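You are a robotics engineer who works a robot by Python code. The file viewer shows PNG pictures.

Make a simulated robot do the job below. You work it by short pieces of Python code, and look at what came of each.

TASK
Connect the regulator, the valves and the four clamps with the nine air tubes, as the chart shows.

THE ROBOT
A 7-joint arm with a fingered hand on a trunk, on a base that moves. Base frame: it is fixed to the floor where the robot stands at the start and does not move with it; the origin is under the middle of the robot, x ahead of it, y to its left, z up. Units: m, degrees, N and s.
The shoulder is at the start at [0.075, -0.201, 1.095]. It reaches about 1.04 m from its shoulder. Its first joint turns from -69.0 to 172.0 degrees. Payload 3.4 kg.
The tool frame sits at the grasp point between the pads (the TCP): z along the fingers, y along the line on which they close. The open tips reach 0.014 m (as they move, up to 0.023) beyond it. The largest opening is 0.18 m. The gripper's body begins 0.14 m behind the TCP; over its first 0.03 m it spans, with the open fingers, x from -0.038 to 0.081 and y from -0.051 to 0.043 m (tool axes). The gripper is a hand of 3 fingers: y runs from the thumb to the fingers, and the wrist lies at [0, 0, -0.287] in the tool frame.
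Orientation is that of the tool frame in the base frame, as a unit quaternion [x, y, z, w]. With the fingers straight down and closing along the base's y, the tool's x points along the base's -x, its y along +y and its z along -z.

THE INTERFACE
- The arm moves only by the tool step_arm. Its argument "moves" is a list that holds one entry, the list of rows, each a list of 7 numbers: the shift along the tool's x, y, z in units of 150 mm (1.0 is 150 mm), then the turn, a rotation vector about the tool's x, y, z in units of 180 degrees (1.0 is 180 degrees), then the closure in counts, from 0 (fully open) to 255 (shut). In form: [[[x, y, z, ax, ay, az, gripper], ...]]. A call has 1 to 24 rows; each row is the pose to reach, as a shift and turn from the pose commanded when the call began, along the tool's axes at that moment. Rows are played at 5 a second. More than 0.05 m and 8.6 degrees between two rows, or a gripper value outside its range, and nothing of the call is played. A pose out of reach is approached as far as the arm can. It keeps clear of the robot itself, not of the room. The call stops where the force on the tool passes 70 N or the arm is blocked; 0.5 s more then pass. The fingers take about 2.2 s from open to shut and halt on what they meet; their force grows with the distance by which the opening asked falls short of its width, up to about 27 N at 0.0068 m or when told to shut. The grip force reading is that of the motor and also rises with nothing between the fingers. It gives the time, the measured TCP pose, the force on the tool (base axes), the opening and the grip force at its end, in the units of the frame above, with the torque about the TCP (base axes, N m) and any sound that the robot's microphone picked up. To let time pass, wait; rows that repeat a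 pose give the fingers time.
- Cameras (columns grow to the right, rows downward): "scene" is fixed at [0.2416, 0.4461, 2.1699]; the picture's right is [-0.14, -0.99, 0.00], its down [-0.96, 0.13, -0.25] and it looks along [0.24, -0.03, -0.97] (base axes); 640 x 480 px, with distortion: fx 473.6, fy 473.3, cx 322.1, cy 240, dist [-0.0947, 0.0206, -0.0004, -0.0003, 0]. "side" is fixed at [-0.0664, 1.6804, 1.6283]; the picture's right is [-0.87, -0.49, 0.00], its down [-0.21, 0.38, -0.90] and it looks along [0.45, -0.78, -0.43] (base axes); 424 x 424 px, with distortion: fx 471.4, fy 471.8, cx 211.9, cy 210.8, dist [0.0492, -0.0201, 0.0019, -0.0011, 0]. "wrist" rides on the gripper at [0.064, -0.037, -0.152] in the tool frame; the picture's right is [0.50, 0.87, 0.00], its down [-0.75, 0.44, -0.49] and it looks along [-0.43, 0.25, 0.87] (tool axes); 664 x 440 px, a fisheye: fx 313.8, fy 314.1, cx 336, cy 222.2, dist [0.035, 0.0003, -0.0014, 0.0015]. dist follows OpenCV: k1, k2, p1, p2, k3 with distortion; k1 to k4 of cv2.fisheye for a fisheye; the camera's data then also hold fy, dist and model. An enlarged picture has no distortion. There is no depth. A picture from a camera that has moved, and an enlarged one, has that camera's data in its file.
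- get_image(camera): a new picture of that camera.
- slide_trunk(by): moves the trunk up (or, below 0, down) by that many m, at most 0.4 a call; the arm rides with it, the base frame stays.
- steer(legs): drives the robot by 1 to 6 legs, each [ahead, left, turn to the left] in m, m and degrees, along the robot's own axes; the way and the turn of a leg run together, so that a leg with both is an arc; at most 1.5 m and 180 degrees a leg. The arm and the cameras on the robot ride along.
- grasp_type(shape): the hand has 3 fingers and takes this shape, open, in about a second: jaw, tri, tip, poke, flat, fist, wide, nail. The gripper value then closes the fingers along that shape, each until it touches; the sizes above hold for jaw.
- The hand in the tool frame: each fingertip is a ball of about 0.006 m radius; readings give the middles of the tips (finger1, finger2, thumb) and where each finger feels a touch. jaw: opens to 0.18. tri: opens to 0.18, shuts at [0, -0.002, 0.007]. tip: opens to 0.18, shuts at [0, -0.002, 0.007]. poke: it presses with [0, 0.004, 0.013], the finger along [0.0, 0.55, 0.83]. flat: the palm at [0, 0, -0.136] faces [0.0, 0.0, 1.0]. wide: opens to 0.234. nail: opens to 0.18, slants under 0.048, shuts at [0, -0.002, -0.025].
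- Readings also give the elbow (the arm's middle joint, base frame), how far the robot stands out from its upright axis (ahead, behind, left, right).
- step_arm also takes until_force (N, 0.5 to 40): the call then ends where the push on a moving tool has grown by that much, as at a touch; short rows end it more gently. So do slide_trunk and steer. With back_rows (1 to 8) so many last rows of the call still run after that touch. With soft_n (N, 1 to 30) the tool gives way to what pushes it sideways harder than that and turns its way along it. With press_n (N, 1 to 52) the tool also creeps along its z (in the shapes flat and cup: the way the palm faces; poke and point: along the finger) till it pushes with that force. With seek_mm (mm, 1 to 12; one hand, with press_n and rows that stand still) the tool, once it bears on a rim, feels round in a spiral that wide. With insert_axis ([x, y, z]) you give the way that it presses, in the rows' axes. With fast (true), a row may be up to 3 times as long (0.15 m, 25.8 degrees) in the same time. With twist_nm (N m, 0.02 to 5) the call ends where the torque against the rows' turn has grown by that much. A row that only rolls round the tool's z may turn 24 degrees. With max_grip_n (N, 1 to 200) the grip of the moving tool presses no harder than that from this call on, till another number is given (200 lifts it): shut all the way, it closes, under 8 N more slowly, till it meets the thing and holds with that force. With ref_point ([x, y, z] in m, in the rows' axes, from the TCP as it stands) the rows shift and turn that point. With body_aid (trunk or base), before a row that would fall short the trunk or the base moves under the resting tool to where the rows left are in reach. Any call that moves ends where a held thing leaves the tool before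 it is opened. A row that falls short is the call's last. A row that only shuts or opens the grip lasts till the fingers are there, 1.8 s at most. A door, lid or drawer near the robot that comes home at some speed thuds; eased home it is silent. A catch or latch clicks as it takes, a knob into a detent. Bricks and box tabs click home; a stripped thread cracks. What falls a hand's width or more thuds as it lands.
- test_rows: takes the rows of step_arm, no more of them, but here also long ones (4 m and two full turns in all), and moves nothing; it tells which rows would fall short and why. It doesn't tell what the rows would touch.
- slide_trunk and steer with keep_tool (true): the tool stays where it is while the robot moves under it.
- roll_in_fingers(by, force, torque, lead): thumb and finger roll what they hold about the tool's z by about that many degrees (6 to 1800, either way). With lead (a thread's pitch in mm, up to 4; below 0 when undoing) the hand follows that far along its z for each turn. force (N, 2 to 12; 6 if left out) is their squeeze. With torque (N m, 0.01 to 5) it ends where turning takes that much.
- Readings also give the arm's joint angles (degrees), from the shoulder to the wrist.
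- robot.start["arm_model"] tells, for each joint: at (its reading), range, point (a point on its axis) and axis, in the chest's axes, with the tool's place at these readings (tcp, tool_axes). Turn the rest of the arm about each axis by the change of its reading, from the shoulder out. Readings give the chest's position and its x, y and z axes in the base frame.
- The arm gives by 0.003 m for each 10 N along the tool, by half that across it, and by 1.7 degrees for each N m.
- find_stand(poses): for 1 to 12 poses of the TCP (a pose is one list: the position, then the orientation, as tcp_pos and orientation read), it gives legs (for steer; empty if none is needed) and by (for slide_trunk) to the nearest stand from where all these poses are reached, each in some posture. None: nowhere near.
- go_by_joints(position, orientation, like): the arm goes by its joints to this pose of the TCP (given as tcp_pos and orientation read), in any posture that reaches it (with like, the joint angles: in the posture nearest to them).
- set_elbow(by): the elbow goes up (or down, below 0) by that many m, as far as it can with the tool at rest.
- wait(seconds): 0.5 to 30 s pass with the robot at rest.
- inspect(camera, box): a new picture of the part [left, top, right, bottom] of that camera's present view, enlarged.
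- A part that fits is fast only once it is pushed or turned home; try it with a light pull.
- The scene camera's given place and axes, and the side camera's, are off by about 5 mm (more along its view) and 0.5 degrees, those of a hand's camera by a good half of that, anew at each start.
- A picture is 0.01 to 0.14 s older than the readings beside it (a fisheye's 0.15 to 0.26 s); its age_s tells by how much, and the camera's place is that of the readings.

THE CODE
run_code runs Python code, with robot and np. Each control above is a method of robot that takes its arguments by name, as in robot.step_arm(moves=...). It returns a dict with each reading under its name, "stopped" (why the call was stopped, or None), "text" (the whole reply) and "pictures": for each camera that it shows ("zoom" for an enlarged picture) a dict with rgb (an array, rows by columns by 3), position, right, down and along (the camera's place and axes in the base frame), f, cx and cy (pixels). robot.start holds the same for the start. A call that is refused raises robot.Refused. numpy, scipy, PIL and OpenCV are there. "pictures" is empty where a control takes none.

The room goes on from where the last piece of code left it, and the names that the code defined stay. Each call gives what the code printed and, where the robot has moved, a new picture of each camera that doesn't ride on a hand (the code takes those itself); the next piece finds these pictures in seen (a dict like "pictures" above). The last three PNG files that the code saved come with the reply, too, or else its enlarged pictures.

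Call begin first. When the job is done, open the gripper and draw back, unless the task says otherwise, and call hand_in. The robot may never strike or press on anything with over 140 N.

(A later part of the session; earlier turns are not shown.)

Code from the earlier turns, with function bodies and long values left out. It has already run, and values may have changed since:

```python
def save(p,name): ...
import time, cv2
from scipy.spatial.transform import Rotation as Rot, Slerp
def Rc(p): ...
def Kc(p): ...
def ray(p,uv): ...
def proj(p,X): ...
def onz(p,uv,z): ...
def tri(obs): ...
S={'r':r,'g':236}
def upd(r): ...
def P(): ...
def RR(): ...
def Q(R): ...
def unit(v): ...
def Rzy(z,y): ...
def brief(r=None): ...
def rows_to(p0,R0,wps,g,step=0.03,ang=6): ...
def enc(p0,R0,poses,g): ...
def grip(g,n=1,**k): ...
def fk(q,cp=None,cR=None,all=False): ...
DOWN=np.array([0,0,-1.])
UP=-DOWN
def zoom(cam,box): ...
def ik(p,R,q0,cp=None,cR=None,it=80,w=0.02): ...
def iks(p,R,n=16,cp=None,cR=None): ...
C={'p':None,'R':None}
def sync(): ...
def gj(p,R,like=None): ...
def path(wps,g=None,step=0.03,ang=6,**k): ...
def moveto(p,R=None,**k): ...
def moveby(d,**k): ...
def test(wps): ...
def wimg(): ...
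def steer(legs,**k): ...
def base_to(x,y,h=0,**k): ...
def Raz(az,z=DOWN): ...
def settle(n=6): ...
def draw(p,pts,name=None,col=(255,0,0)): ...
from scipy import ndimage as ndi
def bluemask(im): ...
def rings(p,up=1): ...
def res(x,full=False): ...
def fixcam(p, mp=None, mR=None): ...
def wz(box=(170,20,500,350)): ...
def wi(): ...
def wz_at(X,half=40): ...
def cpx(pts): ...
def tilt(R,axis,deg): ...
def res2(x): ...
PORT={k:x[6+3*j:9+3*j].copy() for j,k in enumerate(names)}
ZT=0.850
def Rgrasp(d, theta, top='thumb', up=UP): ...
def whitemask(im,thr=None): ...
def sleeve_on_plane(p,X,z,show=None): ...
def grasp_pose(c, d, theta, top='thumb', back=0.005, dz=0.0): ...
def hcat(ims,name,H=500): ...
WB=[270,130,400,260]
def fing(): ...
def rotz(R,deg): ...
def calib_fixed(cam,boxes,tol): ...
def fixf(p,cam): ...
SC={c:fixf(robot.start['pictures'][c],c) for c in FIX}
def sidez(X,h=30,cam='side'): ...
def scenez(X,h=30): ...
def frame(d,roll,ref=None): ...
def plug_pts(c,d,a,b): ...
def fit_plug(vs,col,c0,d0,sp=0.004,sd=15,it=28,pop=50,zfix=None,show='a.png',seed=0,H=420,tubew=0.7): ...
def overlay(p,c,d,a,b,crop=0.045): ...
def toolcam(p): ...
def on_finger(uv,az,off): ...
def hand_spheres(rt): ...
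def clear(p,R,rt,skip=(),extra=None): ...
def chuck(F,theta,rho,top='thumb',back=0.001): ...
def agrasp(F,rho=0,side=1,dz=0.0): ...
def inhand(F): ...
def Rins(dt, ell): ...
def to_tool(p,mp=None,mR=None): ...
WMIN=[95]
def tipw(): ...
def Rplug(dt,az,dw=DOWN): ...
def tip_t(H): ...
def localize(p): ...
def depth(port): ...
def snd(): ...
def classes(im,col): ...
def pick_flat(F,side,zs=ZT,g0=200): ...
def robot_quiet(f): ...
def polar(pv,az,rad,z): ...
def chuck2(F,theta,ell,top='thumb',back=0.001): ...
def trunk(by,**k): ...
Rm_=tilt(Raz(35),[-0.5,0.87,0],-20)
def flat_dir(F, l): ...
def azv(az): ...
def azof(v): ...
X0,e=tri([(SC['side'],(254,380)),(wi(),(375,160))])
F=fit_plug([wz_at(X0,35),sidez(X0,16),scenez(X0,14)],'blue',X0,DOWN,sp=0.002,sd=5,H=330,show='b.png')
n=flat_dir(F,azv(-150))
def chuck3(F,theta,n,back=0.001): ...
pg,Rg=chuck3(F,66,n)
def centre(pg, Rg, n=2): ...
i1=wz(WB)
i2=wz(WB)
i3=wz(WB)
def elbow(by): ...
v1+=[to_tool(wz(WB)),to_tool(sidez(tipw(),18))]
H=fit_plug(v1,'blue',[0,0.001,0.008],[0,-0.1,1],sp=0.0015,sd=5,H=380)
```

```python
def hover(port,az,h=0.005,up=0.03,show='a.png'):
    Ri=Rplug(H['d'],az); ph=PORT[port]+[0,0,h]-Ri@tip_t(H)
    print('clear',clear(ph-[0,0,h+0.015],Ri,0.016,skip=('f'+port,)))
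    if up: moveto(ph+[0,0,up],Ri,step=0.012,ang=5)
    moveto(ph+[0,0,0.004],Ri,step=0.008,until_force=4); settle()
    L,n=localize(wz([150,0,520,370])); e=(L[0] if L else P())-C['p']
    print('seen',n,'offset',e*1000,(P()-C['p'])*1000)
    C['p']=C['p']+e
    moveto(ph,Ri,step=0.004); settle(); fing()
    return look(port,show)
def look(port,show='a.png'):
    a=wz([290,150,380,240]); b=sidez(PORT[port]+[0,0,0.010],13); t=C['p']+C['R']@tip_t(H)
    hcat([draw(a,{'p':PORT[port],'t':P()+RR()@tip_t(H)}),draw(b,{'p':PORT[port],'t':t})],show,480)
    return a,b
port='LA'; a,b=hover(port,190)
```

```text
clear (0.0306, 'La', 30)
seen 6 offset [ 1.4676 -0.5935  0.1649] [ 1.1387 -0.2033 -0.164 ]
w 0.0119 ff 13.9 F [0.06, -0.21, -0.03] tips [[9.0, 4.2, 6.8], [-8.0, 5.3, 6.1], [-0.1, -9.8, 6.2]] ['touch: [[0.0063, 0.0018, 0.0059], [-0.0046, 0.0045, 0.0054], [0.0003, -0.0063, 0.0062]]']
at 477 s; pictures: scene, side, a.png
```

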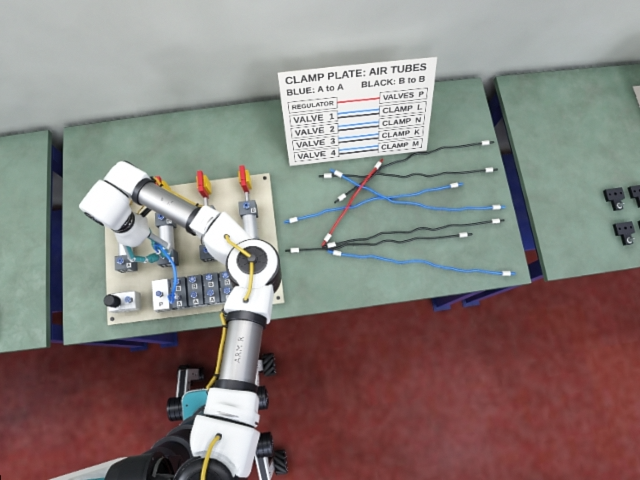

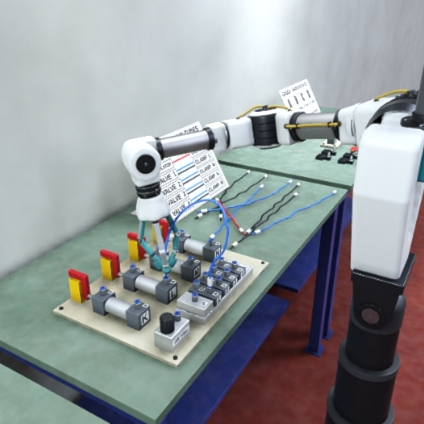

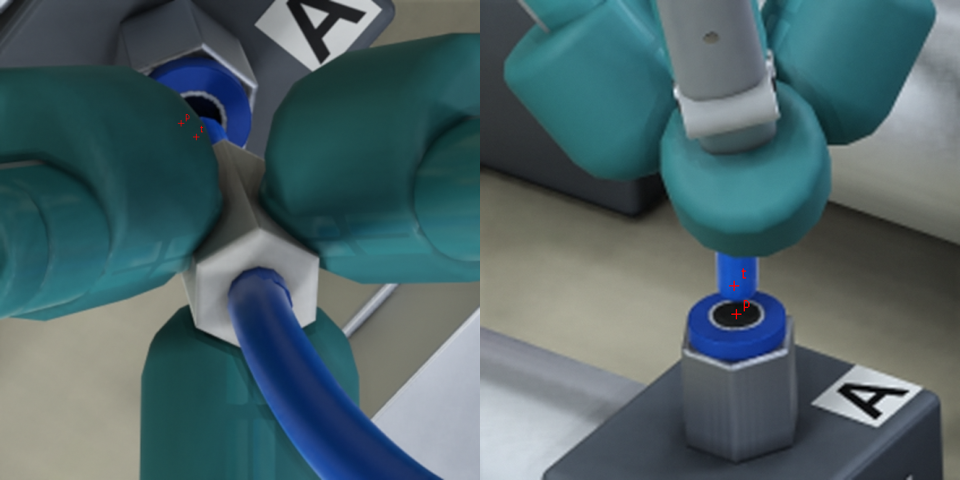

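```python
def insert(port,fmax=16):
    zt=(C['p']+C['R']@tip_t(H))[2]-PORT[port][2]; z0=C['p'][2]-zt; xy=C['p'][:2].copy(); log=[]
    def go(dmm,st=0.001):
        r=moveto([*xy,z0-dmm/1000],step=st); s=snd(); r=grip(255,3); f=r['mean force']
        log.append((dmm,round(depth(port),1),np.round(f,1).tolist(),r['gripper_width'])); 
        if s+snd(): print(s+snd())
        return f,r
    ok=False
    for dmm in (2.5,5):
        f,r=go(dmm)
        if f[2]>(3.2 if dmm<3 else 6): print('RIM?',log); moveto([*xy,z0+0.004],step=0.002); return False
    for dmm in (10,15,19,21,22.5,24,25.5,27,28.5):
        f,r=go(dmm)
        if r['gripper_width']<0.006: print('GRIP LOST'); break
        if f[2]>fmax: ok=True; break
    for l in log: print(l)
    return ok
ok=insert(port); fing()
a,b=look(port)
```

```text
(2.5, np.float64(3.5), [1.2, -0.0, 1.6], 0.0116)
(5, np.float64(3.9), [1.1, -0.7, 3.5], 0.012)
(10, np.float64(8.6), [1.0, -1.3, 6.0], 0.0121)
(15, np.float64(10.4), [1.2, -1.5, 10.5], 0.0125)
(19, np.float64(15.5), [1.8, -1.4, 8.9], 0.0126)
(21, np.float64(15.8), [1.3, -1.2, 10.5], 0.0126)
(22.5, np.float64(16.2), [1.6, -0.7, 12.5], 0.0124)
(24, np.float64(16.6), [1.7, -1.1, 16.6], 0.0134)
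w 0.0134 ff 14.4 F [1.72, -1.14, 16.57] tips [[9.0, 4.2, 6.8], [-7.4, 6.2, 5.5], [-0.2, -9.3, 5.3]] ['touch: [[0.0062, 0.0022, 0.0066], [-0.004, 0.0045, 0.0055], [0.0001, -0.0058, 0.0062]]']
at 492 s; pictures: scene, side, a.png
```

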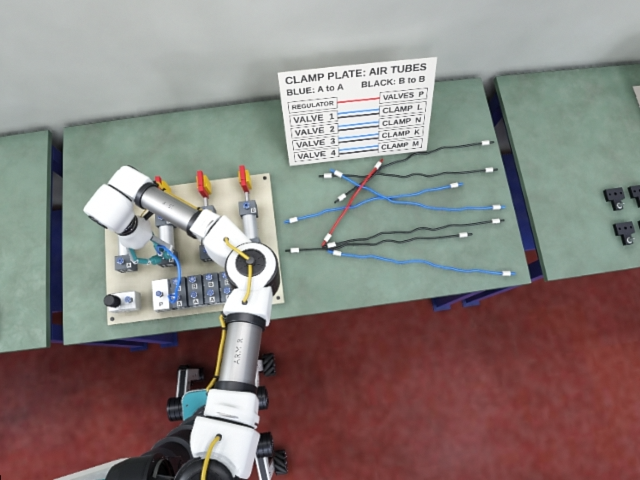

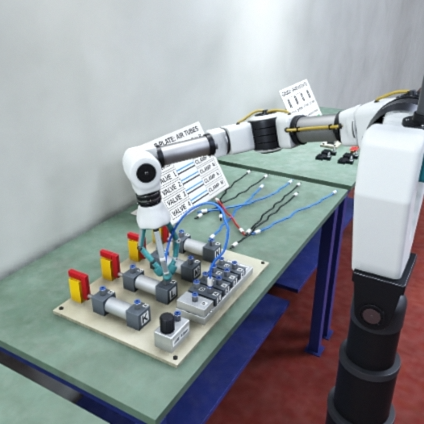

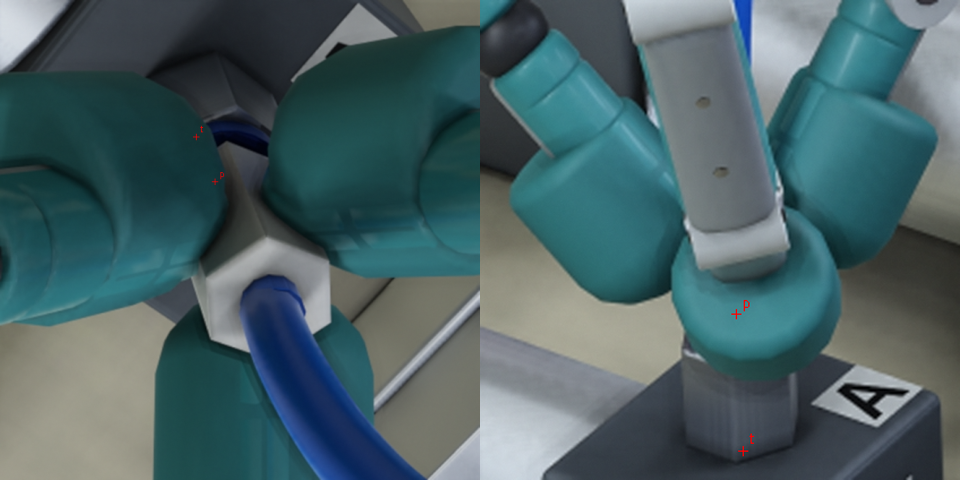

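```python
for i in range(4):
    r=moveby([0,0,-0.0013],step=0.001); s=snd(); r=grip(255,3); print(round(depth(port),1),r['mean force'],r['gripper_width'],s+snd())
    if r['mean force'][2]>24: break
def release(back=0.007,g=215):
    f=S['r'].get('mean force',S['r']['force'])[2]
    moveby([0,0,max(0,(f-3)/2100)],step=0.002); r=grip(255,2); f2=r['mean force']
    grip(g,2); print('released at',f2); fing()
release()
b=sidez(PORT[port]+[0,0,0.012],13)
r=moveby([0,0,0.02],step=0.006)
s1=sidez([0.52,0.82,1.0],75)
r=moveby([0.012,0,0.03],g=175,step=0.008,until_force=3)
r=moveby([0.05,0,0.07],g=150,step=0.01,until_force=3)
r=moveby([0.04,0,0.05],step=0.01,until_force=3); r=upd(robot.wait(seconds=2))
s2=sidez([0.52,0.82,1.0],75)
hcat([s1,s2,wi()],'a.png',440)
```

```text
16.9 [2.5, -1.67, 18.74] 0.0134 []
16.6 [2.47, -2.2, 20.53] 0.0135 []
17.0 [2.75, -2.23, 22.29] 0.0137 []
SHORT [-0.0007  0.0035  0.0121] 0.3180005951342161
t 496.7 pos [0.5652, 0.8279, 0.9473] q [0.766, -0.639, -0.03, 0.067] F [3.4, -2.1, 23.4]  w 0.0137 ff 14.0 J [75.3, 18.9, -87.4, 70.7, -99.1, 91.0, 41.4] stop None
    ['touch: [[0.0069, 0.0021, 0.0052], [-0.0046, 0.0051, 0.0056], [0.0006, -0.0053, 0.0047]]']
16.9 [2.72, -1.42, 24.52] 0.014 []
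released at [2.35, -0.1, 6.93]
w 0.0284 ff 0.1 F [0.04, -0.48, 0.34] tips [[18.4, 9.4, 7.3], [-17.3, 10.0, 8.7], [0.3, -21.1, 7.0]] []
SHORT [-0.001  -0.0034 -0.012 ] 0.3232120884532317
t 502.8 pos [0.5642, 0.8245, 0.9655] q [0.766, -0.639, -0.032, 0.069] F [-1.3, -0.6, -0.4]  w 0.0284 ff 0.1 J [76.6, 19.6, -86.8, 72.4, -98.0, 92.7, 42.3] stop None
at 513 s; pictures: scene, side, a.png
```

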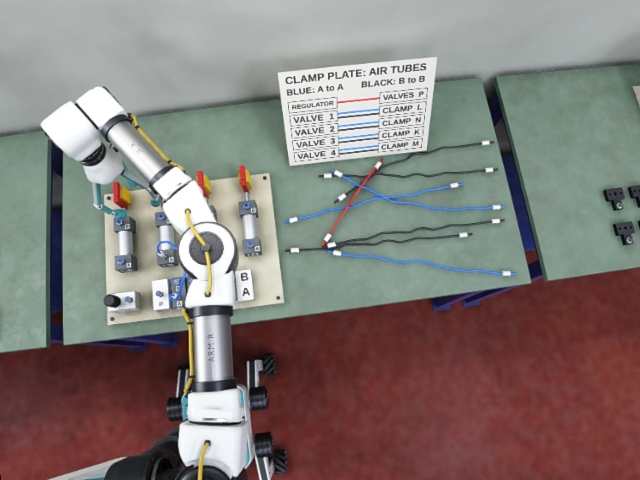

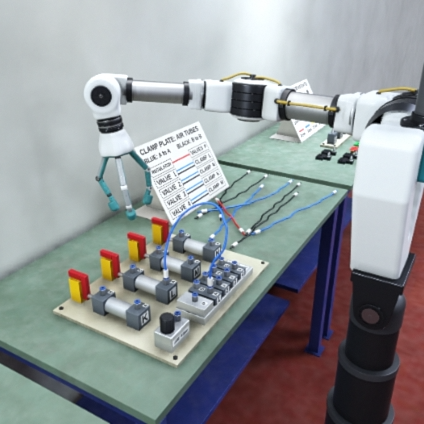

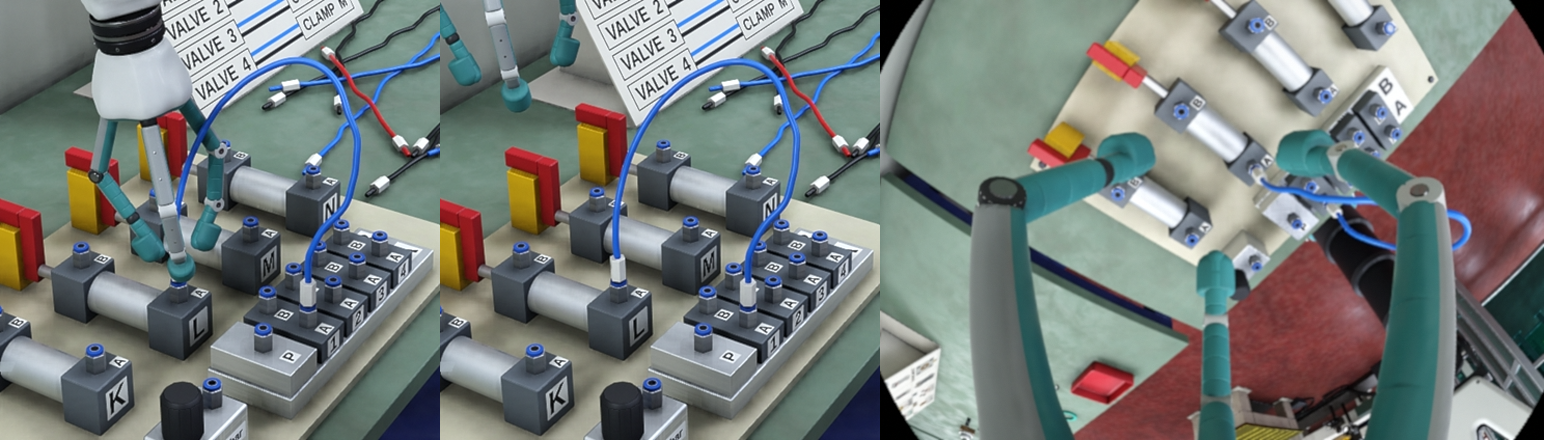

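```python
def path(wps,g=None,step=0.03,ang=6,**k):
    if g is None: g=S['g']
    S['g']=g
    poses=rows_to(C['p'],C['R'],wps,g,step,ang)
    while poses:
        ch,poses=poses[:24],poses[24:]
        r=upd(robot.step_arm(moves=[enc(C['p'],C['R'],ch,g)],**k))
        if r['stopped']: print('STOP',r['stopped'][:90],P(),r['force']);sync();break
        da=np.degrees(Rot.from_matrix(RR().T@ch[-1][1]).magnitude())
        if np.linalg.norm(P()-ch[-1][0])>0.012+np.linalg.norm(r['force'])/1500 or da>4: print('SHORT',P()-ch[-1][0],da);brief();sync();r['short']=True;break
        C['p'],C['R']=ch[-1]
    return r
def seatimg(port,h=9):
    b=sidez(PORT[port]+[0,0,0.008],h); im=np.ascontiguousarray(b['rgb'].astype('uint8')).copy()
    for hh in (0.002,0.024):
        Xc=PORT[port]+[0,0,hh]+0.0066*np.array([[np.cos(t),np.sin(t),0] for t in np.linspace(0,2*np.pi,25)])
        for u in proj(b,Xc): cv2.circle(im,tuple(int(round(x)) for x in u),1,(255,0,0),-1)
    cv2.putText(im,port,(8,28),0,0.9,(255,255,0),2); return im
hcat([seatimg('1A'),seatimg('LA')],'a.png',424)
```

```text
at 513 s; pictures: a.png
```

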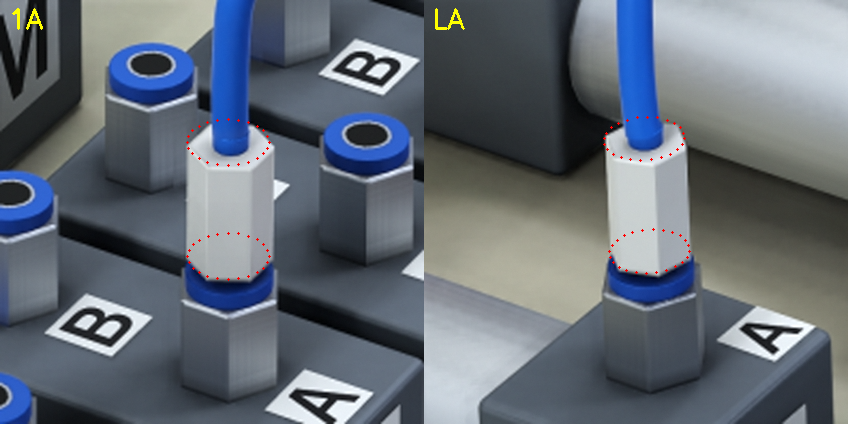

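```python
print(C['p'])
r=path([([0.66,0.78,1.2],Raz(185)),([0.62,0.5,1.2],Raz(200))],step=0.025,g=100)
r=base_to(0.0,0.6); settle(10); sync()
r=moveto([0.58,0.39,0.96],Raz(225),step=0.025); settle(); brief()
WMIN[0]=70
X0=np.array([0.568,0.371,0.857])
a=wz_at(X0,75)
F=fit_plug([wz_at(X0,35),sidez(X0,16)],'red',X0,[-0.72,0.69,0],sp=0.002,sd=6,H=330,show='b.png',tubew=0.3);print(F)
save(a,'a.png')
```

```text
[0.6662 0.8245 1.1155]
t 529.5 pos [0.5815, 0.3926, 0.9596] q [0.922, -0.386, -0.001, -0.001] F [0.3, -0.2, 0.0] [0.05, -0.24, -0.46] w 0.1092 ff 0.1 J [74.4, 42.5, -82.8, 79.0, -100.9, 84.3, -8.4] stop None
{'c': array([0.568 , 0.3696, 0.8573]), 'd': array([-0.7191,  0.6941,  0.0342]), 'a': array([0.3749, 0.3461, 0.86  ]), 'b': array([ 0.5851,  0.6313, -0.5091]), 's': np.float64(611.3037987969034)}
at 530 s; pictures: scene, side, b.png, a.png
```

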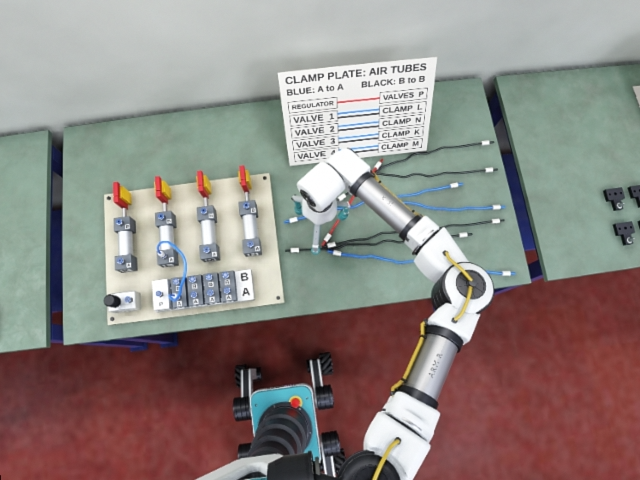

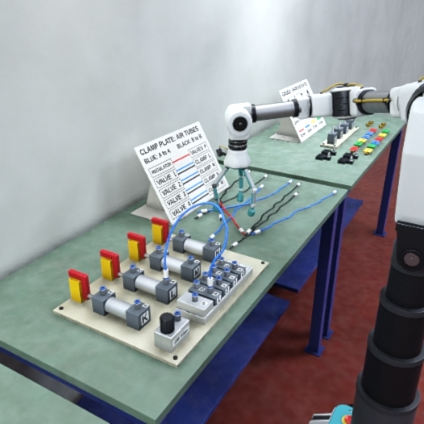

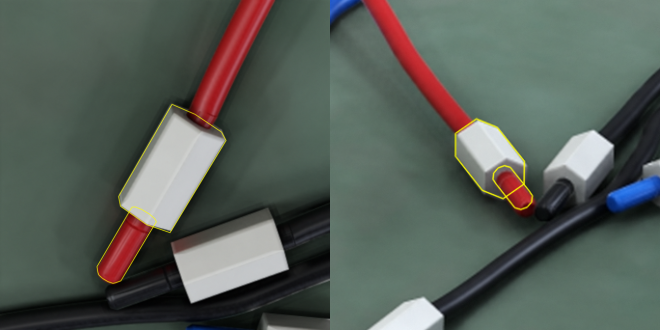

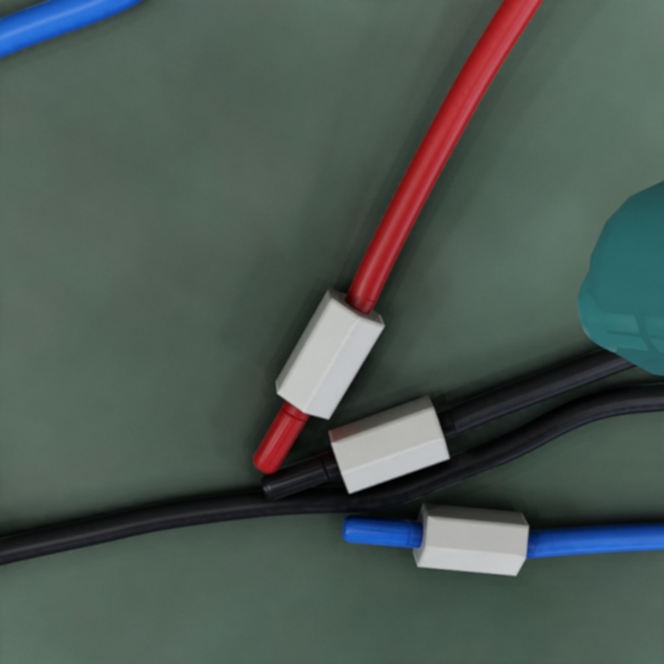

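```python
d=unit([*F['d'][:2],0]); l=np.cross(UP,d)   # l points to the black plug
print(l)
s0=F['c']-0.022*d+0.021*l; s0[2]=ZT+0.0155
r=moveto(s0+[0,0,0.03],Raz(225),g=245,step=0.015); settle()
r=moveto(s0,step=0.004,until_force=2.5); print(P()-s0)
r=moveto(s0-0.04*l+0.008*d,step=0.004,until_force=4)
r=moveto(C['p']+0.005*l+[0,0,0.03],step=0.008)
r=moveto([0.60,0.41,0.96],Raz(225),g=100,step=0.02); settle()
X0=F['c']-0.03*l
a=wz_at(X0,75); save(a,'a.png')
X0=sleeve_on_plane(a,X0,ZT+0.006)
F=fit_plug([wz_at(X0,35),sidez(X0,16)],'red',X0,d,sp=0.002,sd=12,H=300,show='b.png',tubew=0.3);print(F)
```

```text
[-0.6945 -0.7195 -0.    ]
[0.0002 0.0006 0.0016]
{'c': array([0.5939, 0.4029, 0.8569]), 'd': array([-0.5463,  0.8342,  0.0751]), 'a': array([0.8374, 0.5459, 0.0277]), 'b': array([-0.0179,  0.0781, -0.9968]), 's': np.float64(604.2556534110194)}
at 540 s; pictures: scene, side, a.png, b.png
```

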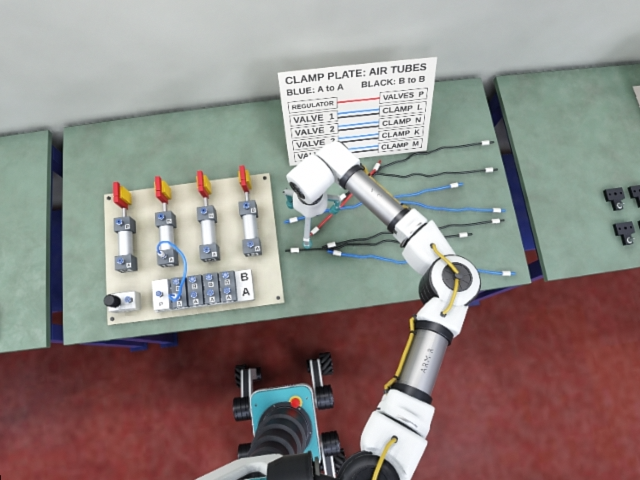

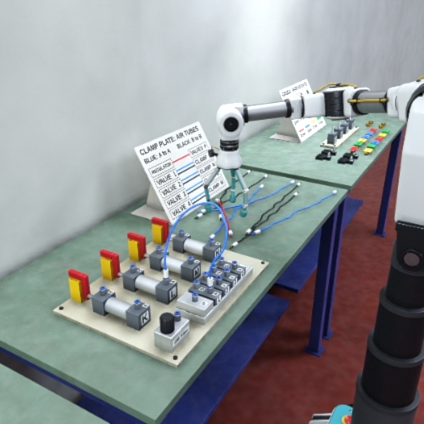

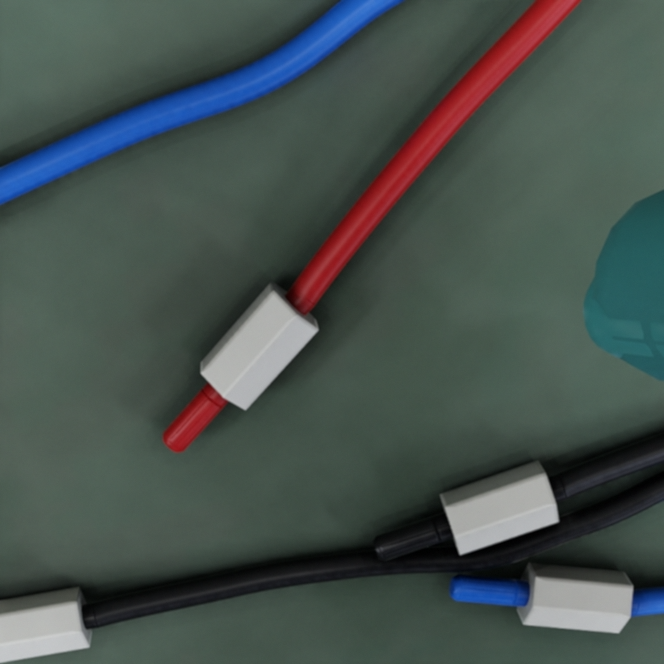

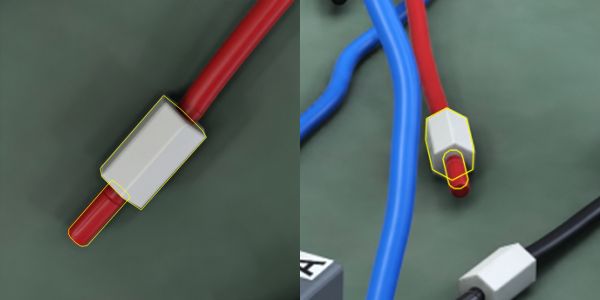

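```python
def held(): return S['r']['gripper_width']>0.006 and S['r']['finger_force']>3
def to_step(col,via=(),x=0.465,y=0.584,azd=92):
    sgn=1 if C['R'][:,0]@F['d']<0 else -1
    R=Raz(azd+90*sgn)
    r=path([(np.array(v,float),C['R']) for v in via]+[([x-0.01,0.47,0.915],R),([x,y-0.03,0.915],R)],step=0.015,ang=5); fing()
    if not held(): print('LOST'); return None
    tgt=np.array([x,y,0.8945])+0.003*R[:,1]
    moveto(tgt+[0,0,0.012],R,step=0.008); centre(tgt+[0,0,0.012],R,1); moveto(tgt,R,step=0.004,until_force=2.5)
    grip(218,2); fing()
    moveby([0,0,0.05],step=0.008); grip(120,1); settle()
    X0=np.array([x,y-0.002,0.880]); wa=wz_at(X0,40); sa=sidez(X0,16)
    Rg=Rgrasp([0,1,0],60)
    moveto([x,y-0.04,0.93],Rg,step=0.02,ang=7); settle()
    wb=wz_at(X0,40)
    G=fit_plug([wa,wb,sa],col,X0,azv(azd)+[0,0,0.25],sp=0.003,sd=8,H=380);print(G)
    return G
r=pick_flat(F,1,g0=205)
if held():
    WMIN[0]=85
    F=to_step('red',via=[[0.55,0.43,0.91]])
```

```text
touch z 0.8647
w 0.0163 ff 5.4 F [-0.21, 0.2, 1.79] tips [[7.4, 6.6, 5.3], [-10.1, 6.8, 6.9], [0.1, -15.0, 6.8]] ['touch: [[0.007, 0.0019, 0.0076], [-0.0058, 0.0038, 0.008], [0.0012, -0.0115, 0.0088]]']
w 0.0159 ff 7.3 F [-0.9, -0.7, -1.4] tips [[8.7, 4.4, 5.7], [-8.2, 3.2, 6.1], [-0.3, -11.3, 5.4]] ['touch: [[0.009, 0.0011, 0.0119], [-0.0071, 0.0013, 0.0099], [0.001, -0.008, 0.009]]']
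STOP stopped in row 6: the held thing left the tool; the commanded pose is now the measured one [0.5517 0.4266 0.907 ] [-0.2, 0.0, 0.7]
w 0.0015 ff 0.2 F [-0.2, 0.0, 0.7] tips [[6.3, 3.3, 7.8], [-4.8, 3.2, 8.8], [0.0, -8.9, 7.2]] []
LOST
at 550 s; pictures: scene, side
```

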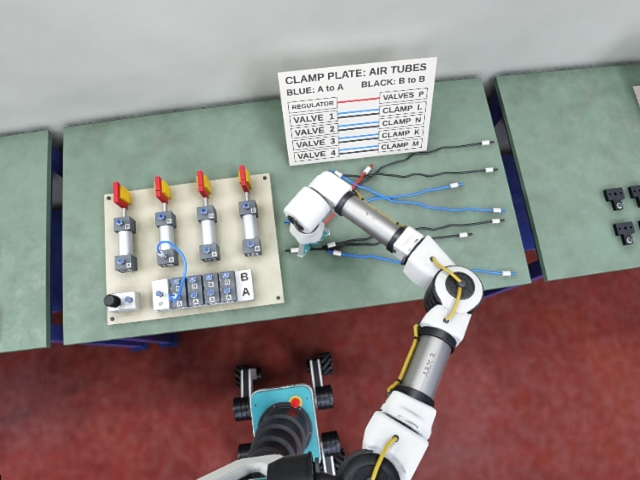

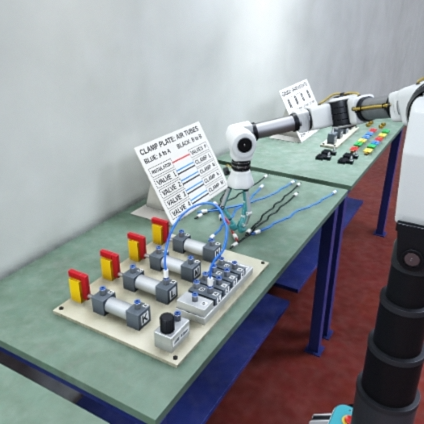

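```python
r=moveto([0.58,0.43,0.96],Raz(215),g=100,step=0.02); settle()
X0=np.array([0.555,0.425,0.857])
a=wz_at(X0,75); save(a,'a.png')
WMIN[0]=70
X0=sleeve_on_plane(a,X0,ZT+0.006)
F=fit_plug([wz_at(X0,35),sidez(X0,16)],'red',X0,[-0.6,0.8,0],sp=0.002,sd=12,H=300,show='b.png',tubew=0.3);print(F)
```

```text
{'c': array([0.5685, 0.4169, 0.8567]), 'd': array([-0.672 ,  0.7351,  0.089 ]), 'a': array([-0.3207, -0.3973,  0.8598]), 'b': array([0.6675, 0.5493, 0.5028]), 's': np.float64(586.1958880917434)}
at 552 s; pictures: scene, side, a.png, b.png
```

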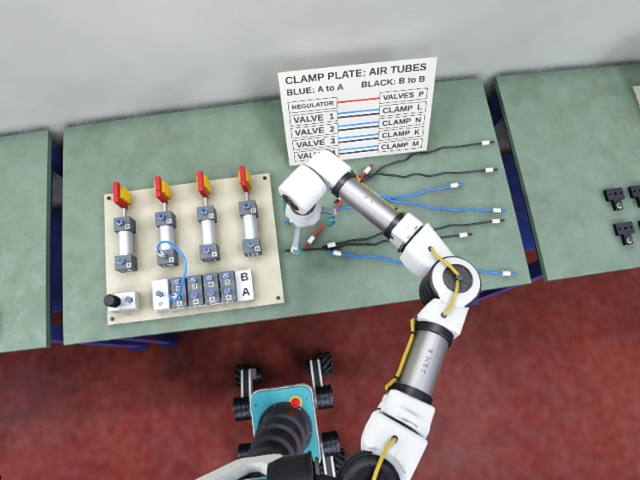

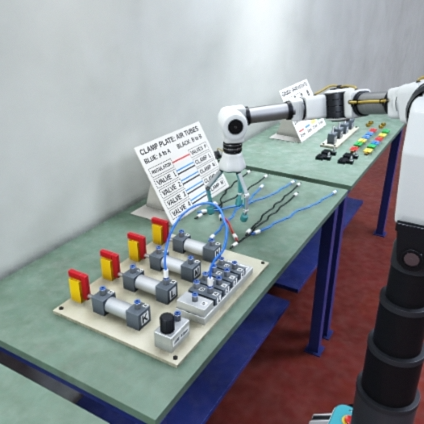

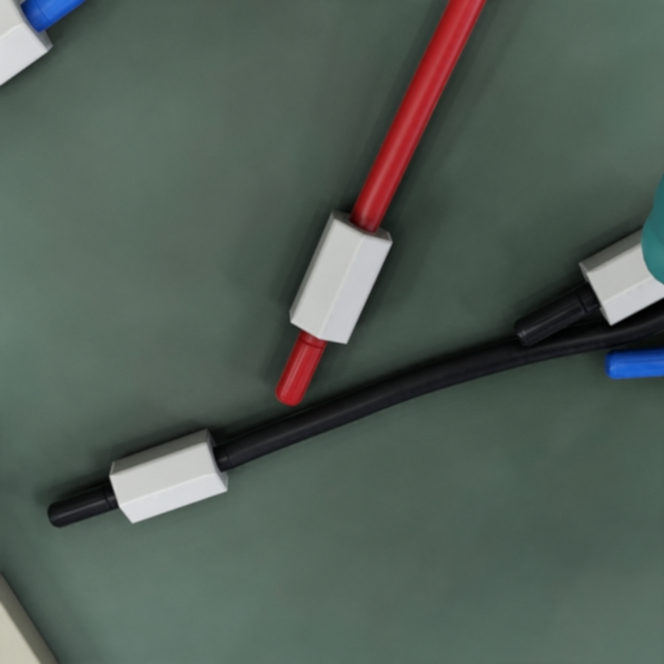

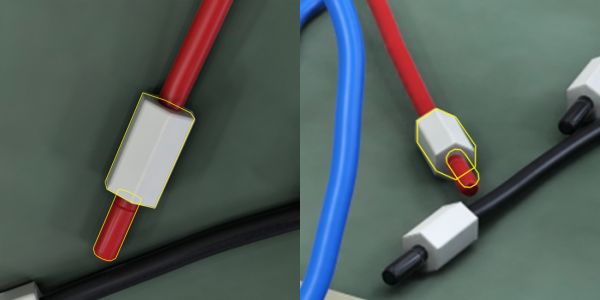

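```python
def sweep(F,sgn,dist,col,back=0.022):
    d=unit([*F['d'][:2],0]); l=sgn*np.cross(UP,d); R=C['R']
    s0=F['c']-back*d+0.021*l; s0[2]=ZT+0.0155
    moveto(s0+[0,0,0.03],R,g=245,step=0.015); settle()
    moveto(s0,step=0.004,until_force=2.5)
    moveto(s0-(dist+0.009)*l,step=0.004,until_force=4)
    moveto(C['p']+0.005*l+[0,0,0.03],step=0.008)
    return find_flat(F['c']-dist*l,d,col)
def find_flat(X0,d,col,z=ZT+0.0065,R=None,sd=12,side_view=True):
    X0=np.array(X0,float); d=unit([*d[:2],0]); R=Rzy(DOWN,np.cross(UP,d)) if R is None else R
    moveto(X0+[0,0,0.10]+R@[0.03,-0.018,0],R,g=100,step=0.02); settle()
    a=wz_at(X0,75); WMIN[0]=80 if col=='black' else 70
    X0=sleeve_on_plane(a,X0,z)
    vs=[wz_at(X0,35)]+([sidez(X0,16)] if side_view else [])
    G=fit_plug(vs,col,X0,d,sp=0.002,sd=sd,show=None,tubew=0.3,zfix=None if side_view else z);print(G)
    hcat([draw(a,{'c':G['c']})]+[overlay(p,G['c'],G['d'],G['a'],G['b']) for p in vs],'a.png',400)
    return G
F=sweep(F,1,0.02,'red')
def shape(s):
    r=upd(robot.grasp_type(shape=s)); S['g']=0; return r
def pick_nail(F,side=1,zs=ZT,g0=208,n=7):
    d=unit([*F['d'][:2],0]); R=Rzy(DOWN,side*np.cross(UP,d)); pa=F['c']+0.003*R[:,1]; pa[2]=zs-0.018
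    moveto([*pa[:2],max(C['p'][2],zs+0.09)],R,step=0.02)
    if S['r']['shape']!='nail': shape('nail')
    grip(g0,2)
    moveto(pa+[0,0,0.025],R,step=0.015); centre(pa+[0,0,0.025],R,1)
    moveto(pa+[0,0,0.01],R,step=0.008)
    robot_quiet(lambda: moveto(pa+[0,0,-0.005],R,step=0.0015,until_force=2.5)); print('touch z',P()[2]); fing()
    S['g']=255; r=upd(robot.step_arm(moves=[[[0,0,0,0,0,0,255]]*5],max_grip_n=n,press_n=3)); sync(); fing()
    i1=wz(WB)
    r=moveby([0,0,0.025],step=0.005); r=grip(255,5); fing()
    hcat([i1,wz(WB),sidez(P()+[0,0,0.025],18)],'b.png',380)
    return r
r=pick_nail(F)
```

```text
{'c': array([0.5906, 0.4374, 0.8561]), 'd': array([-0.3942,  0.7883,  0.4724]), 'a': array([ 0.6279, -0.1443,  0.7648]), 'b': array([ 0.6711,  0.5981, -0.4381]), 's': np.float64(212.49948540126462)}
touch z 0.8344
w 0.0328 ff 0.0 F [1.3, -0.3, 1.2] tips [[20.3, 11.0, -24.9], [-20.0, 10.5, -25.1], [-0.1, -24.1, -24.4]] ['touch: [-, [-0.0422, 0.0258, -0.0269], -]']
w 0.0147 ff 6.7 F [-0.37, 0.17, 2.78] tips [[9.6, 7.2, -26.4], [-11.0, 6.8, -25.9], [-0.7, -11.9, -26.4]] ['touch: [[0.0082, 0.0017, -0.0211], [-0.0152, 0.0076, -0.0238], [0.0001, -0.0089, -0.0244]]']
w 0.0145 ff 4.9 F [0.01, 0.04, -0.28] tips [[9.9, 6.0, -25.7], [-11.4, 7.2, -26.9], [0.2, -13.2, -24.8]] ['touch: [[0.0091, 0.0007, -0.0214], [-0.0098, 0.0026, -0.0232], [0.0009, -0.0099, -0.0222]]']
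at 577 s; pictures: scene, side, a.png, b.png
```

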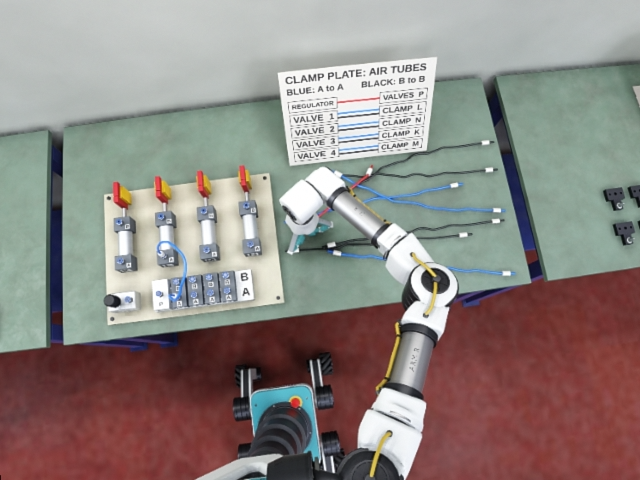

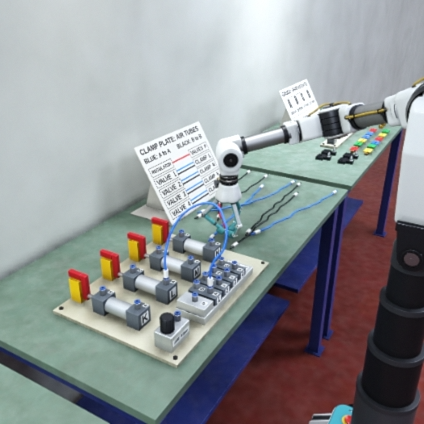

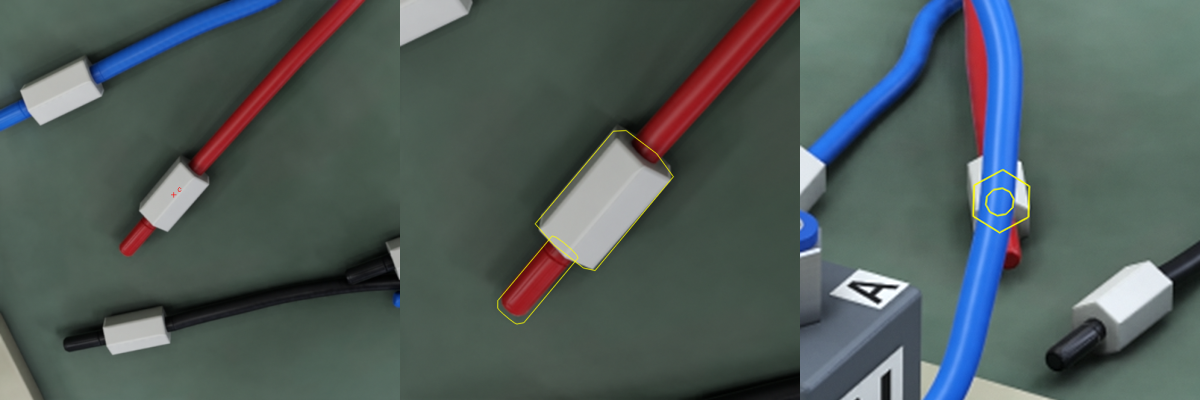

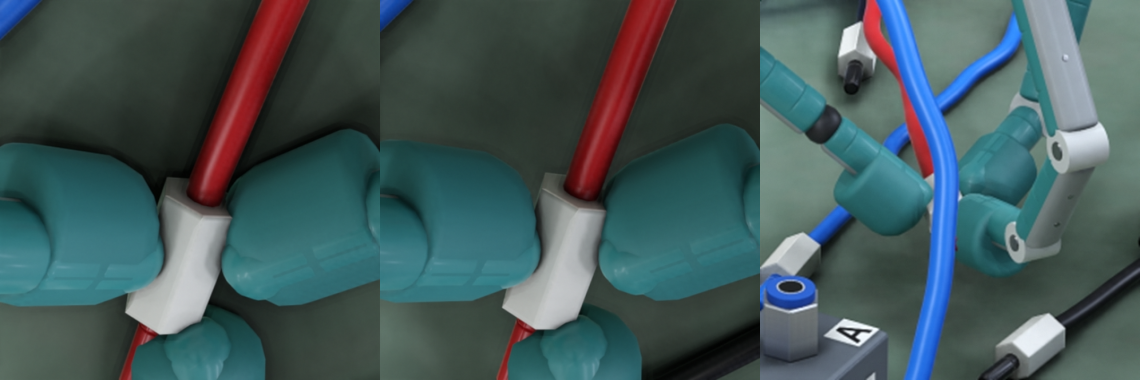

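```python
def to_step(col,via=(),x=0.465,y=0.584,azd=92):
    sgn=1 if C['R'][:,0]@F['d']<0 else -1
    R=Raz(azd+90*sgn); o=np.array([0,0,-0.032 if S['r']['shape']=='nail' else 0])
    r=path([(np.array(v,float)+o,C['R']) for v in via]+[([x,0.50,0.90]+o,R),([x,y-0.03,0.908]+o,R)],step=0.012,ang=5); fing()
    if not held(): print('LOST'); return None
    tgt=np.array([x,y,0.8955])+0.003*R[:,1]+o
    moveto(tgt+[0,0,0.010],R,step=0.008); centre(tgt+[0,0,0.010],R,1); moveto(tgt,R,step=0.004,until_force=2.5)
    grip(218,2); fing()
    moveto([x,y-0.03,0.955],step=0.01)
    if S['r']['shape']!='jaw':
        moveto([x,y-0.08,1.0],g=200,step=0.02); shape('jaw'); grip(130,1); moveto([x,y-0.02,0.955],step=0.02)
    grip(130,1); settle()
    return see_step(col,x,y,azd)
def see_step(col,x=0.465,y=0.584,azd=92):
    X0=np.array([x,y-0.002,0.880]); wa=wz_at(X0,40)
    Rg=Rgrasp([0,1,0],60)
    moveto([x,y-0.04,0.93],Rg,step=0.02,ang=7); settle()
    wb=wz_at(X0,40); WMIN[0]=85
    G=fit_plug([wa,wb],col,X0,azv(azd)+[0,0,0.25],sp=0.003,sd=8,H=400);print(G)
    return G
F2=to_step('red',via=[[0.52,0.46,0.89]])
```

```text
w 0.014 ff 5.1 F [-1.2, 0.1, -0.7] tips [[9.9, 6.0, -25.7], [-11.4, 7.2, -26.9], [0.2, -13.2, -24.8]] ['touch: [[0.0092, 0.001, -0.0212], [-0.01, 0.0032, -0.0216], [0.0014, -0.0091, -0.0228]]']
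w 0.0257 ff 0.1 F [0.02, -0.2, 0.32] tips [[15.6, 8.9, -24.8], [-16.4, 10.0, -26.0], [0.0, -19.2, -24.8]] ['touch: [-, [-0.0579, 0.0299, -0.0427], -]']
{'c': array([0.4658, 0.5857, 0.8789]), 'd': array([-0.0719,  0.9972, -0.0218]), 'a': array([ 0.6584,  0.031 , -0.752 ]), 'b': array([-0.7492, -0.0684, -0.6588]), 's': np.float64(474.74374389648443)}
at 599 s; pictures: scene, side, a.png
```

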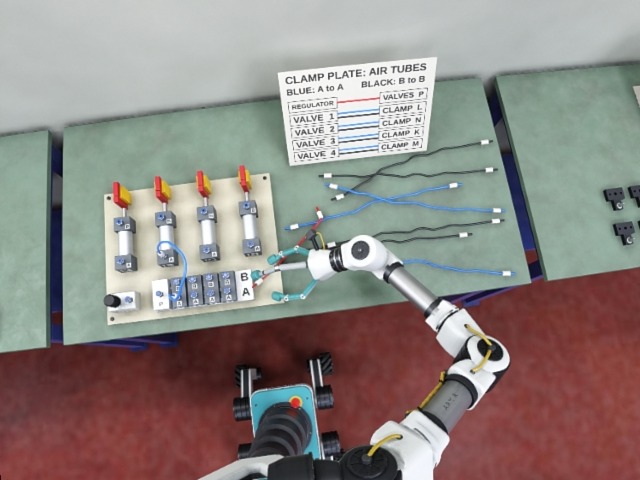

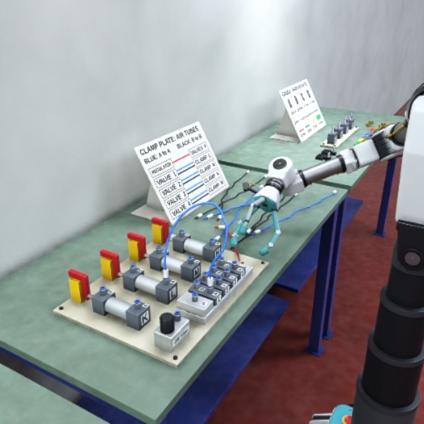

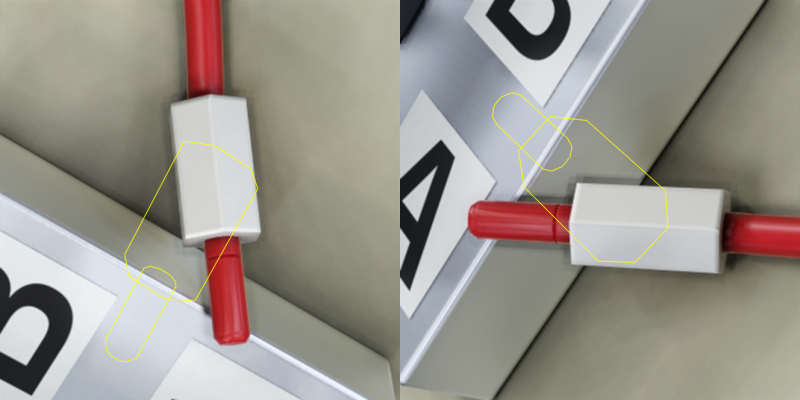

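```python
def fit_multi(vs,col,X0,azs,pitch=0.15,**k):
    best=None
    for i,az in enumerate(azs):
        G=fit_plug(vs,col,X0,azv(az)+[0,0,pitch],sp=0.005,sd=10,it=16,pop=45,show=None,seed=i,tubew=1.0)
        if best is None or G['s']>best['s']: best=G
    return fit_plug(vs,col,best['c'],best['d'],sp=0.0015,sd=4,tubew=1.0,**k)
def see_step(col,X0,azs=(75,95,115,135),th=60):
    X0=np.array(X0,float); wa=wz_at(X0,45)
    moveto(X0+[0.0,-0.04,0.05] if abs(C['R'][2,2])>0.9 else X0+[0,-0.02,0.075],Rgrasp([0,1,0],th) if abs(C['R'][2,2])>0.9 else Raz(182),step=0.02,ang=7); settle()
    wb=wz_at(X0,45); WMIN[0]=85
    G=fit_multi([wa,wb],col,X0,azs,H=400);print(G,azof(G['d']))
    return G
F=see_step('red',[0.467,0.578,0.878])
```

```text
{'c': array([0.4656, 0.5754, 0.8788]), 'd': array([-0.5652,  0.7469,  0.3502]), 'a': array([ 0.4978, -0.0297,  0.8668]), 'b': array([ 0.6578,  0.6642, -0.355 ]), 's': np.float64(700.3874938964843)} 127.1
at 604 s; pictures: scene, side, a.png
```

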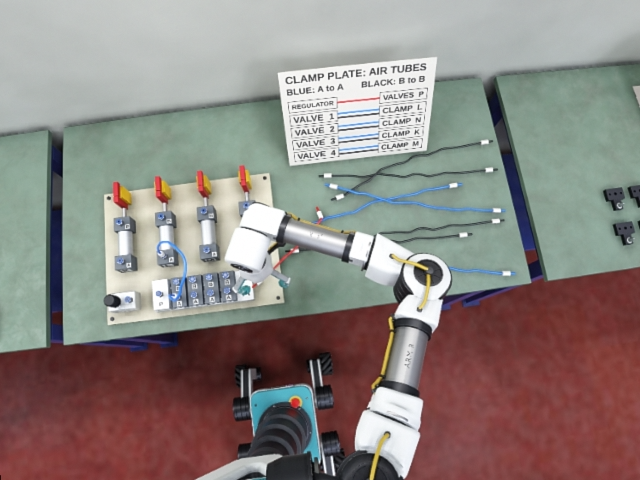

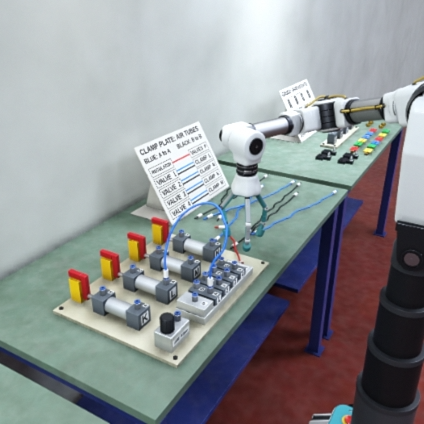

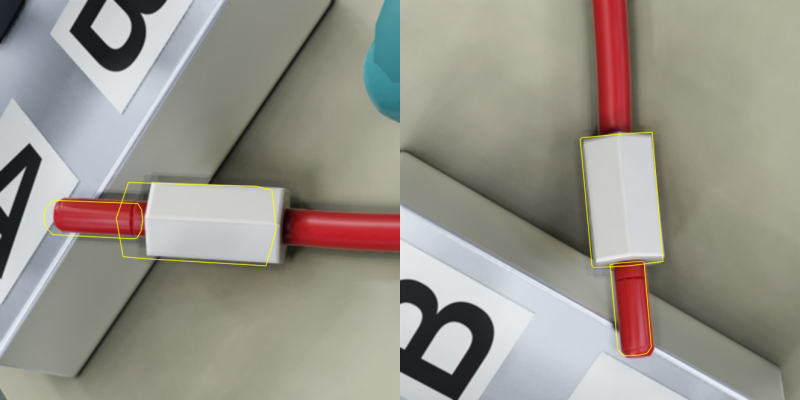

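```python
def fit_plug(vs,col,c0,d0,sp=0.004,sd=15,it=28,pop=50,zfix=None,show='a.png',seed=0,H=420,tubew=1.0,ew=1.5):
    c0=np.array(c0,float);d0=unit(d0);V=[]
    for p in vs:
        R=Rc(p);o=np.array(p['position']);dist=((c0-o)@R)[2];k=min(1.0,4000*dist/p['f'])
        im=p['rgb'].astype('uint8'); im=cv2.resize(im,None,fx=k,fy=k,interpolation=cv2.INTER_AREA) if k<1 else im
        W,T,O=classes(im,col)
        sW=np.where(W,0.7,np.where(O,0,np.where(T,-1,-0.7))).astype('float32'); sT=np.where(T,1.4,np.where(O,0,-1.4)).astype('float32')
        g=cv2.GaussianBlur(np.log(im.astype('float32')+25),(0,0),1.0)
        E=np.sqrt((cv2.Sobel(g,-1,1,0)**2+cv2.Sobel(g,-1,0,1)**2).max(2))/8
        E=np.clip(E/0.07,0,1)*~ndi.binary_dilation(O,iterations=3); E=cv2.GaussianBlur(E.astype('float32'),(0,0),0.8)
        f=p['f']*k; V.append((R,o,f,np.array([(p['cx']+.5)*k-.5,(p['cy']+.5)*k-.5]),sW,sT,E,dist/f*1000))
    e1,e2=frame(d0,0,np.eye(3)[np.argmin(np.abs(d0))])
    def dec(x):
        c=c0+x[:3]; d=unit(d0+x[3]*e1+x[4]*e2)
        if zfix is not None: c[2]=zfix; d[2]=0; d=unit(d)
        return (c,d,*frame(d,x[5],e1))
    def score(x):
        c_,d_,a_,b_=dec(x); pts=plug_pts(c_,d_,a_,b_);s=0
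        for R,o,f,cc,sW,sT,E,w in V:
            U=[]
            for X in pts:
                c=(X-o)@R;U.append(c[:,:2]/c[:,2:]*f+cc)
            u=np.vstack(U)
            lo=np.maximum(np.floor(u.min(0)).astype(int),0);hi=np.minimum(np.ceil(u.max(0)).astype(int)+1,sW.shape[::-1])
            if np.any(hi-lo<2): continue
            m=np.zeros((hi[1]-lo[1],hi[0]-lo[0]),'uint8'); hs=[cv2.convexHull(np.round((q-lo)*16).astype('int32')) for q in U]
            order=[0,1,2]
            if d_@(o-c_-0.011*d_)<0: order=[1,0,2]
            if -d_@(o-c_+0.011*d_)<0: order.remove(2); order=[2]+order
            for j in order: cv2.fillConvexPoly(m,hs[j],j+1,8,4)
            sl=(slice(lo[1],hi[1]),slice(lo[0],hi[0]))
            s+=w*w*float(sW[sl][m==1].sum()+sT[sl][m==2].sum()+tubew*sT[sl][m==3].sum())
            e=np.zeros_like(m); cv2.polylines(e,[hs[0]],True,1,1,8,4); s+=ew*w*float(E[sl][e>0].sum())
        return s
    rng=np.random.default_rng(seed);mu=np.zeros(6);Cv=np.diag(np.r_[[sp]*3,[np.radians(sd)]*2,0.4]**2);best=(-1e9,mu)
    for i in range(it):
        xs=rng.multivariate_normal(mu,Cv,pop*(3 if i<2 else 1));sc_=np.array([score(x) for x in xs]);o=np.argsort(-sc_)[:pop//5]
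        if sc_[o[0]]>best[0]:best=(sc_[o[0]],xs[o[0]])
        dd=xs[o]-mu; Cv=0.6*Cv+0.4*dd.T@dd/len(o); mu=xs[o].mean(0)
    if score(mu)>best[0]-3: best=(score(mu),mu)
    c,d,a,b=dec(best[1])
    if show: hcat([overlay(p,c,d,a,b) for p in vs],show,H)
    return dict(c=c,d=d,a=a,b=b,s=round(best[0]))
X0=F['c']; wa=wz_at(X0,45)
r=moveto(X0+[0.02,-0.035,0.05],Rgrasp(azv(120),58),step=0.02,ang=7); settle(); brief()
wb=wz_at(X0,45)
F=fit_plug([wa,wb,sidez(X0,14)],'red',F['c'],F['d'],sp=0.002,sd=5,H=380);print(F,azof(F['d']))
def plan_step(F,rt=0.018,ths=(45,52),verbose=True):
    d=F['d'];up=unit(UP-d*d[2]);out=[]
    n=flat_dir(F,up); rf=np.degrees(np.arctan2(np.cross(up,n)@d,up@n))
    for th in ths:
        for rho in (-30,-20,-10,0,10,20,30):
            out.append((th,rho,clear(*chuck(F,th,rho,back=0.002),rt)))
    print('flat at',round(rf)); 
    if verbose: print([(a,b,c[0],c[1]) for a,b,c in out])
    return rf
rf=plan_step(F)
```

```text
t 608.5 pos [0.4859, 0.5398, 0.9275] q [0.845, 0.226, -0.127, -0.468] F [0.1, 0.1, 0.4] [0.06, 0.25, -0.06] w 0.0876 ff 0.1 J [50.0, 34.4, -68.5, 57.0, -59.5, 87.0, -111.6] stop None
{'c': array([0.464 , 0.578 , 0.8711]), 'd': array([-0.5183,  0.6579,  0.5463]), 'a': array([ 0.7065, -0.0305,  0.7071]), 'b': array([ 0.4819,  0.7525, -0.449 ]), 's': 846} 128.2
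flat at -28
[(45, -30, -0.0229, 'table'), (45, -20, -0.0175, 'table'), (45, -10, -0.0122, 'plate'), (45, 0, -0.0097, 'manif'), (45, 10, -0.0122, 'plate'), (45, 20, -0.0175, 'table'), (45, 30, -0.0229, 'table'), (52, -30, -0.0403, 'table'), (52, -20, -0.0291, 'table'), (52, -10, -0.0223, 'table'), (52, 0, -0.02, 'table'), (52, 10, -0.0223, 'table'), (52, 20, -0.0291, 'table'), (52, 30, -0.0403, 'table')]
at 608 s; pictures: scene, side, a.png
```

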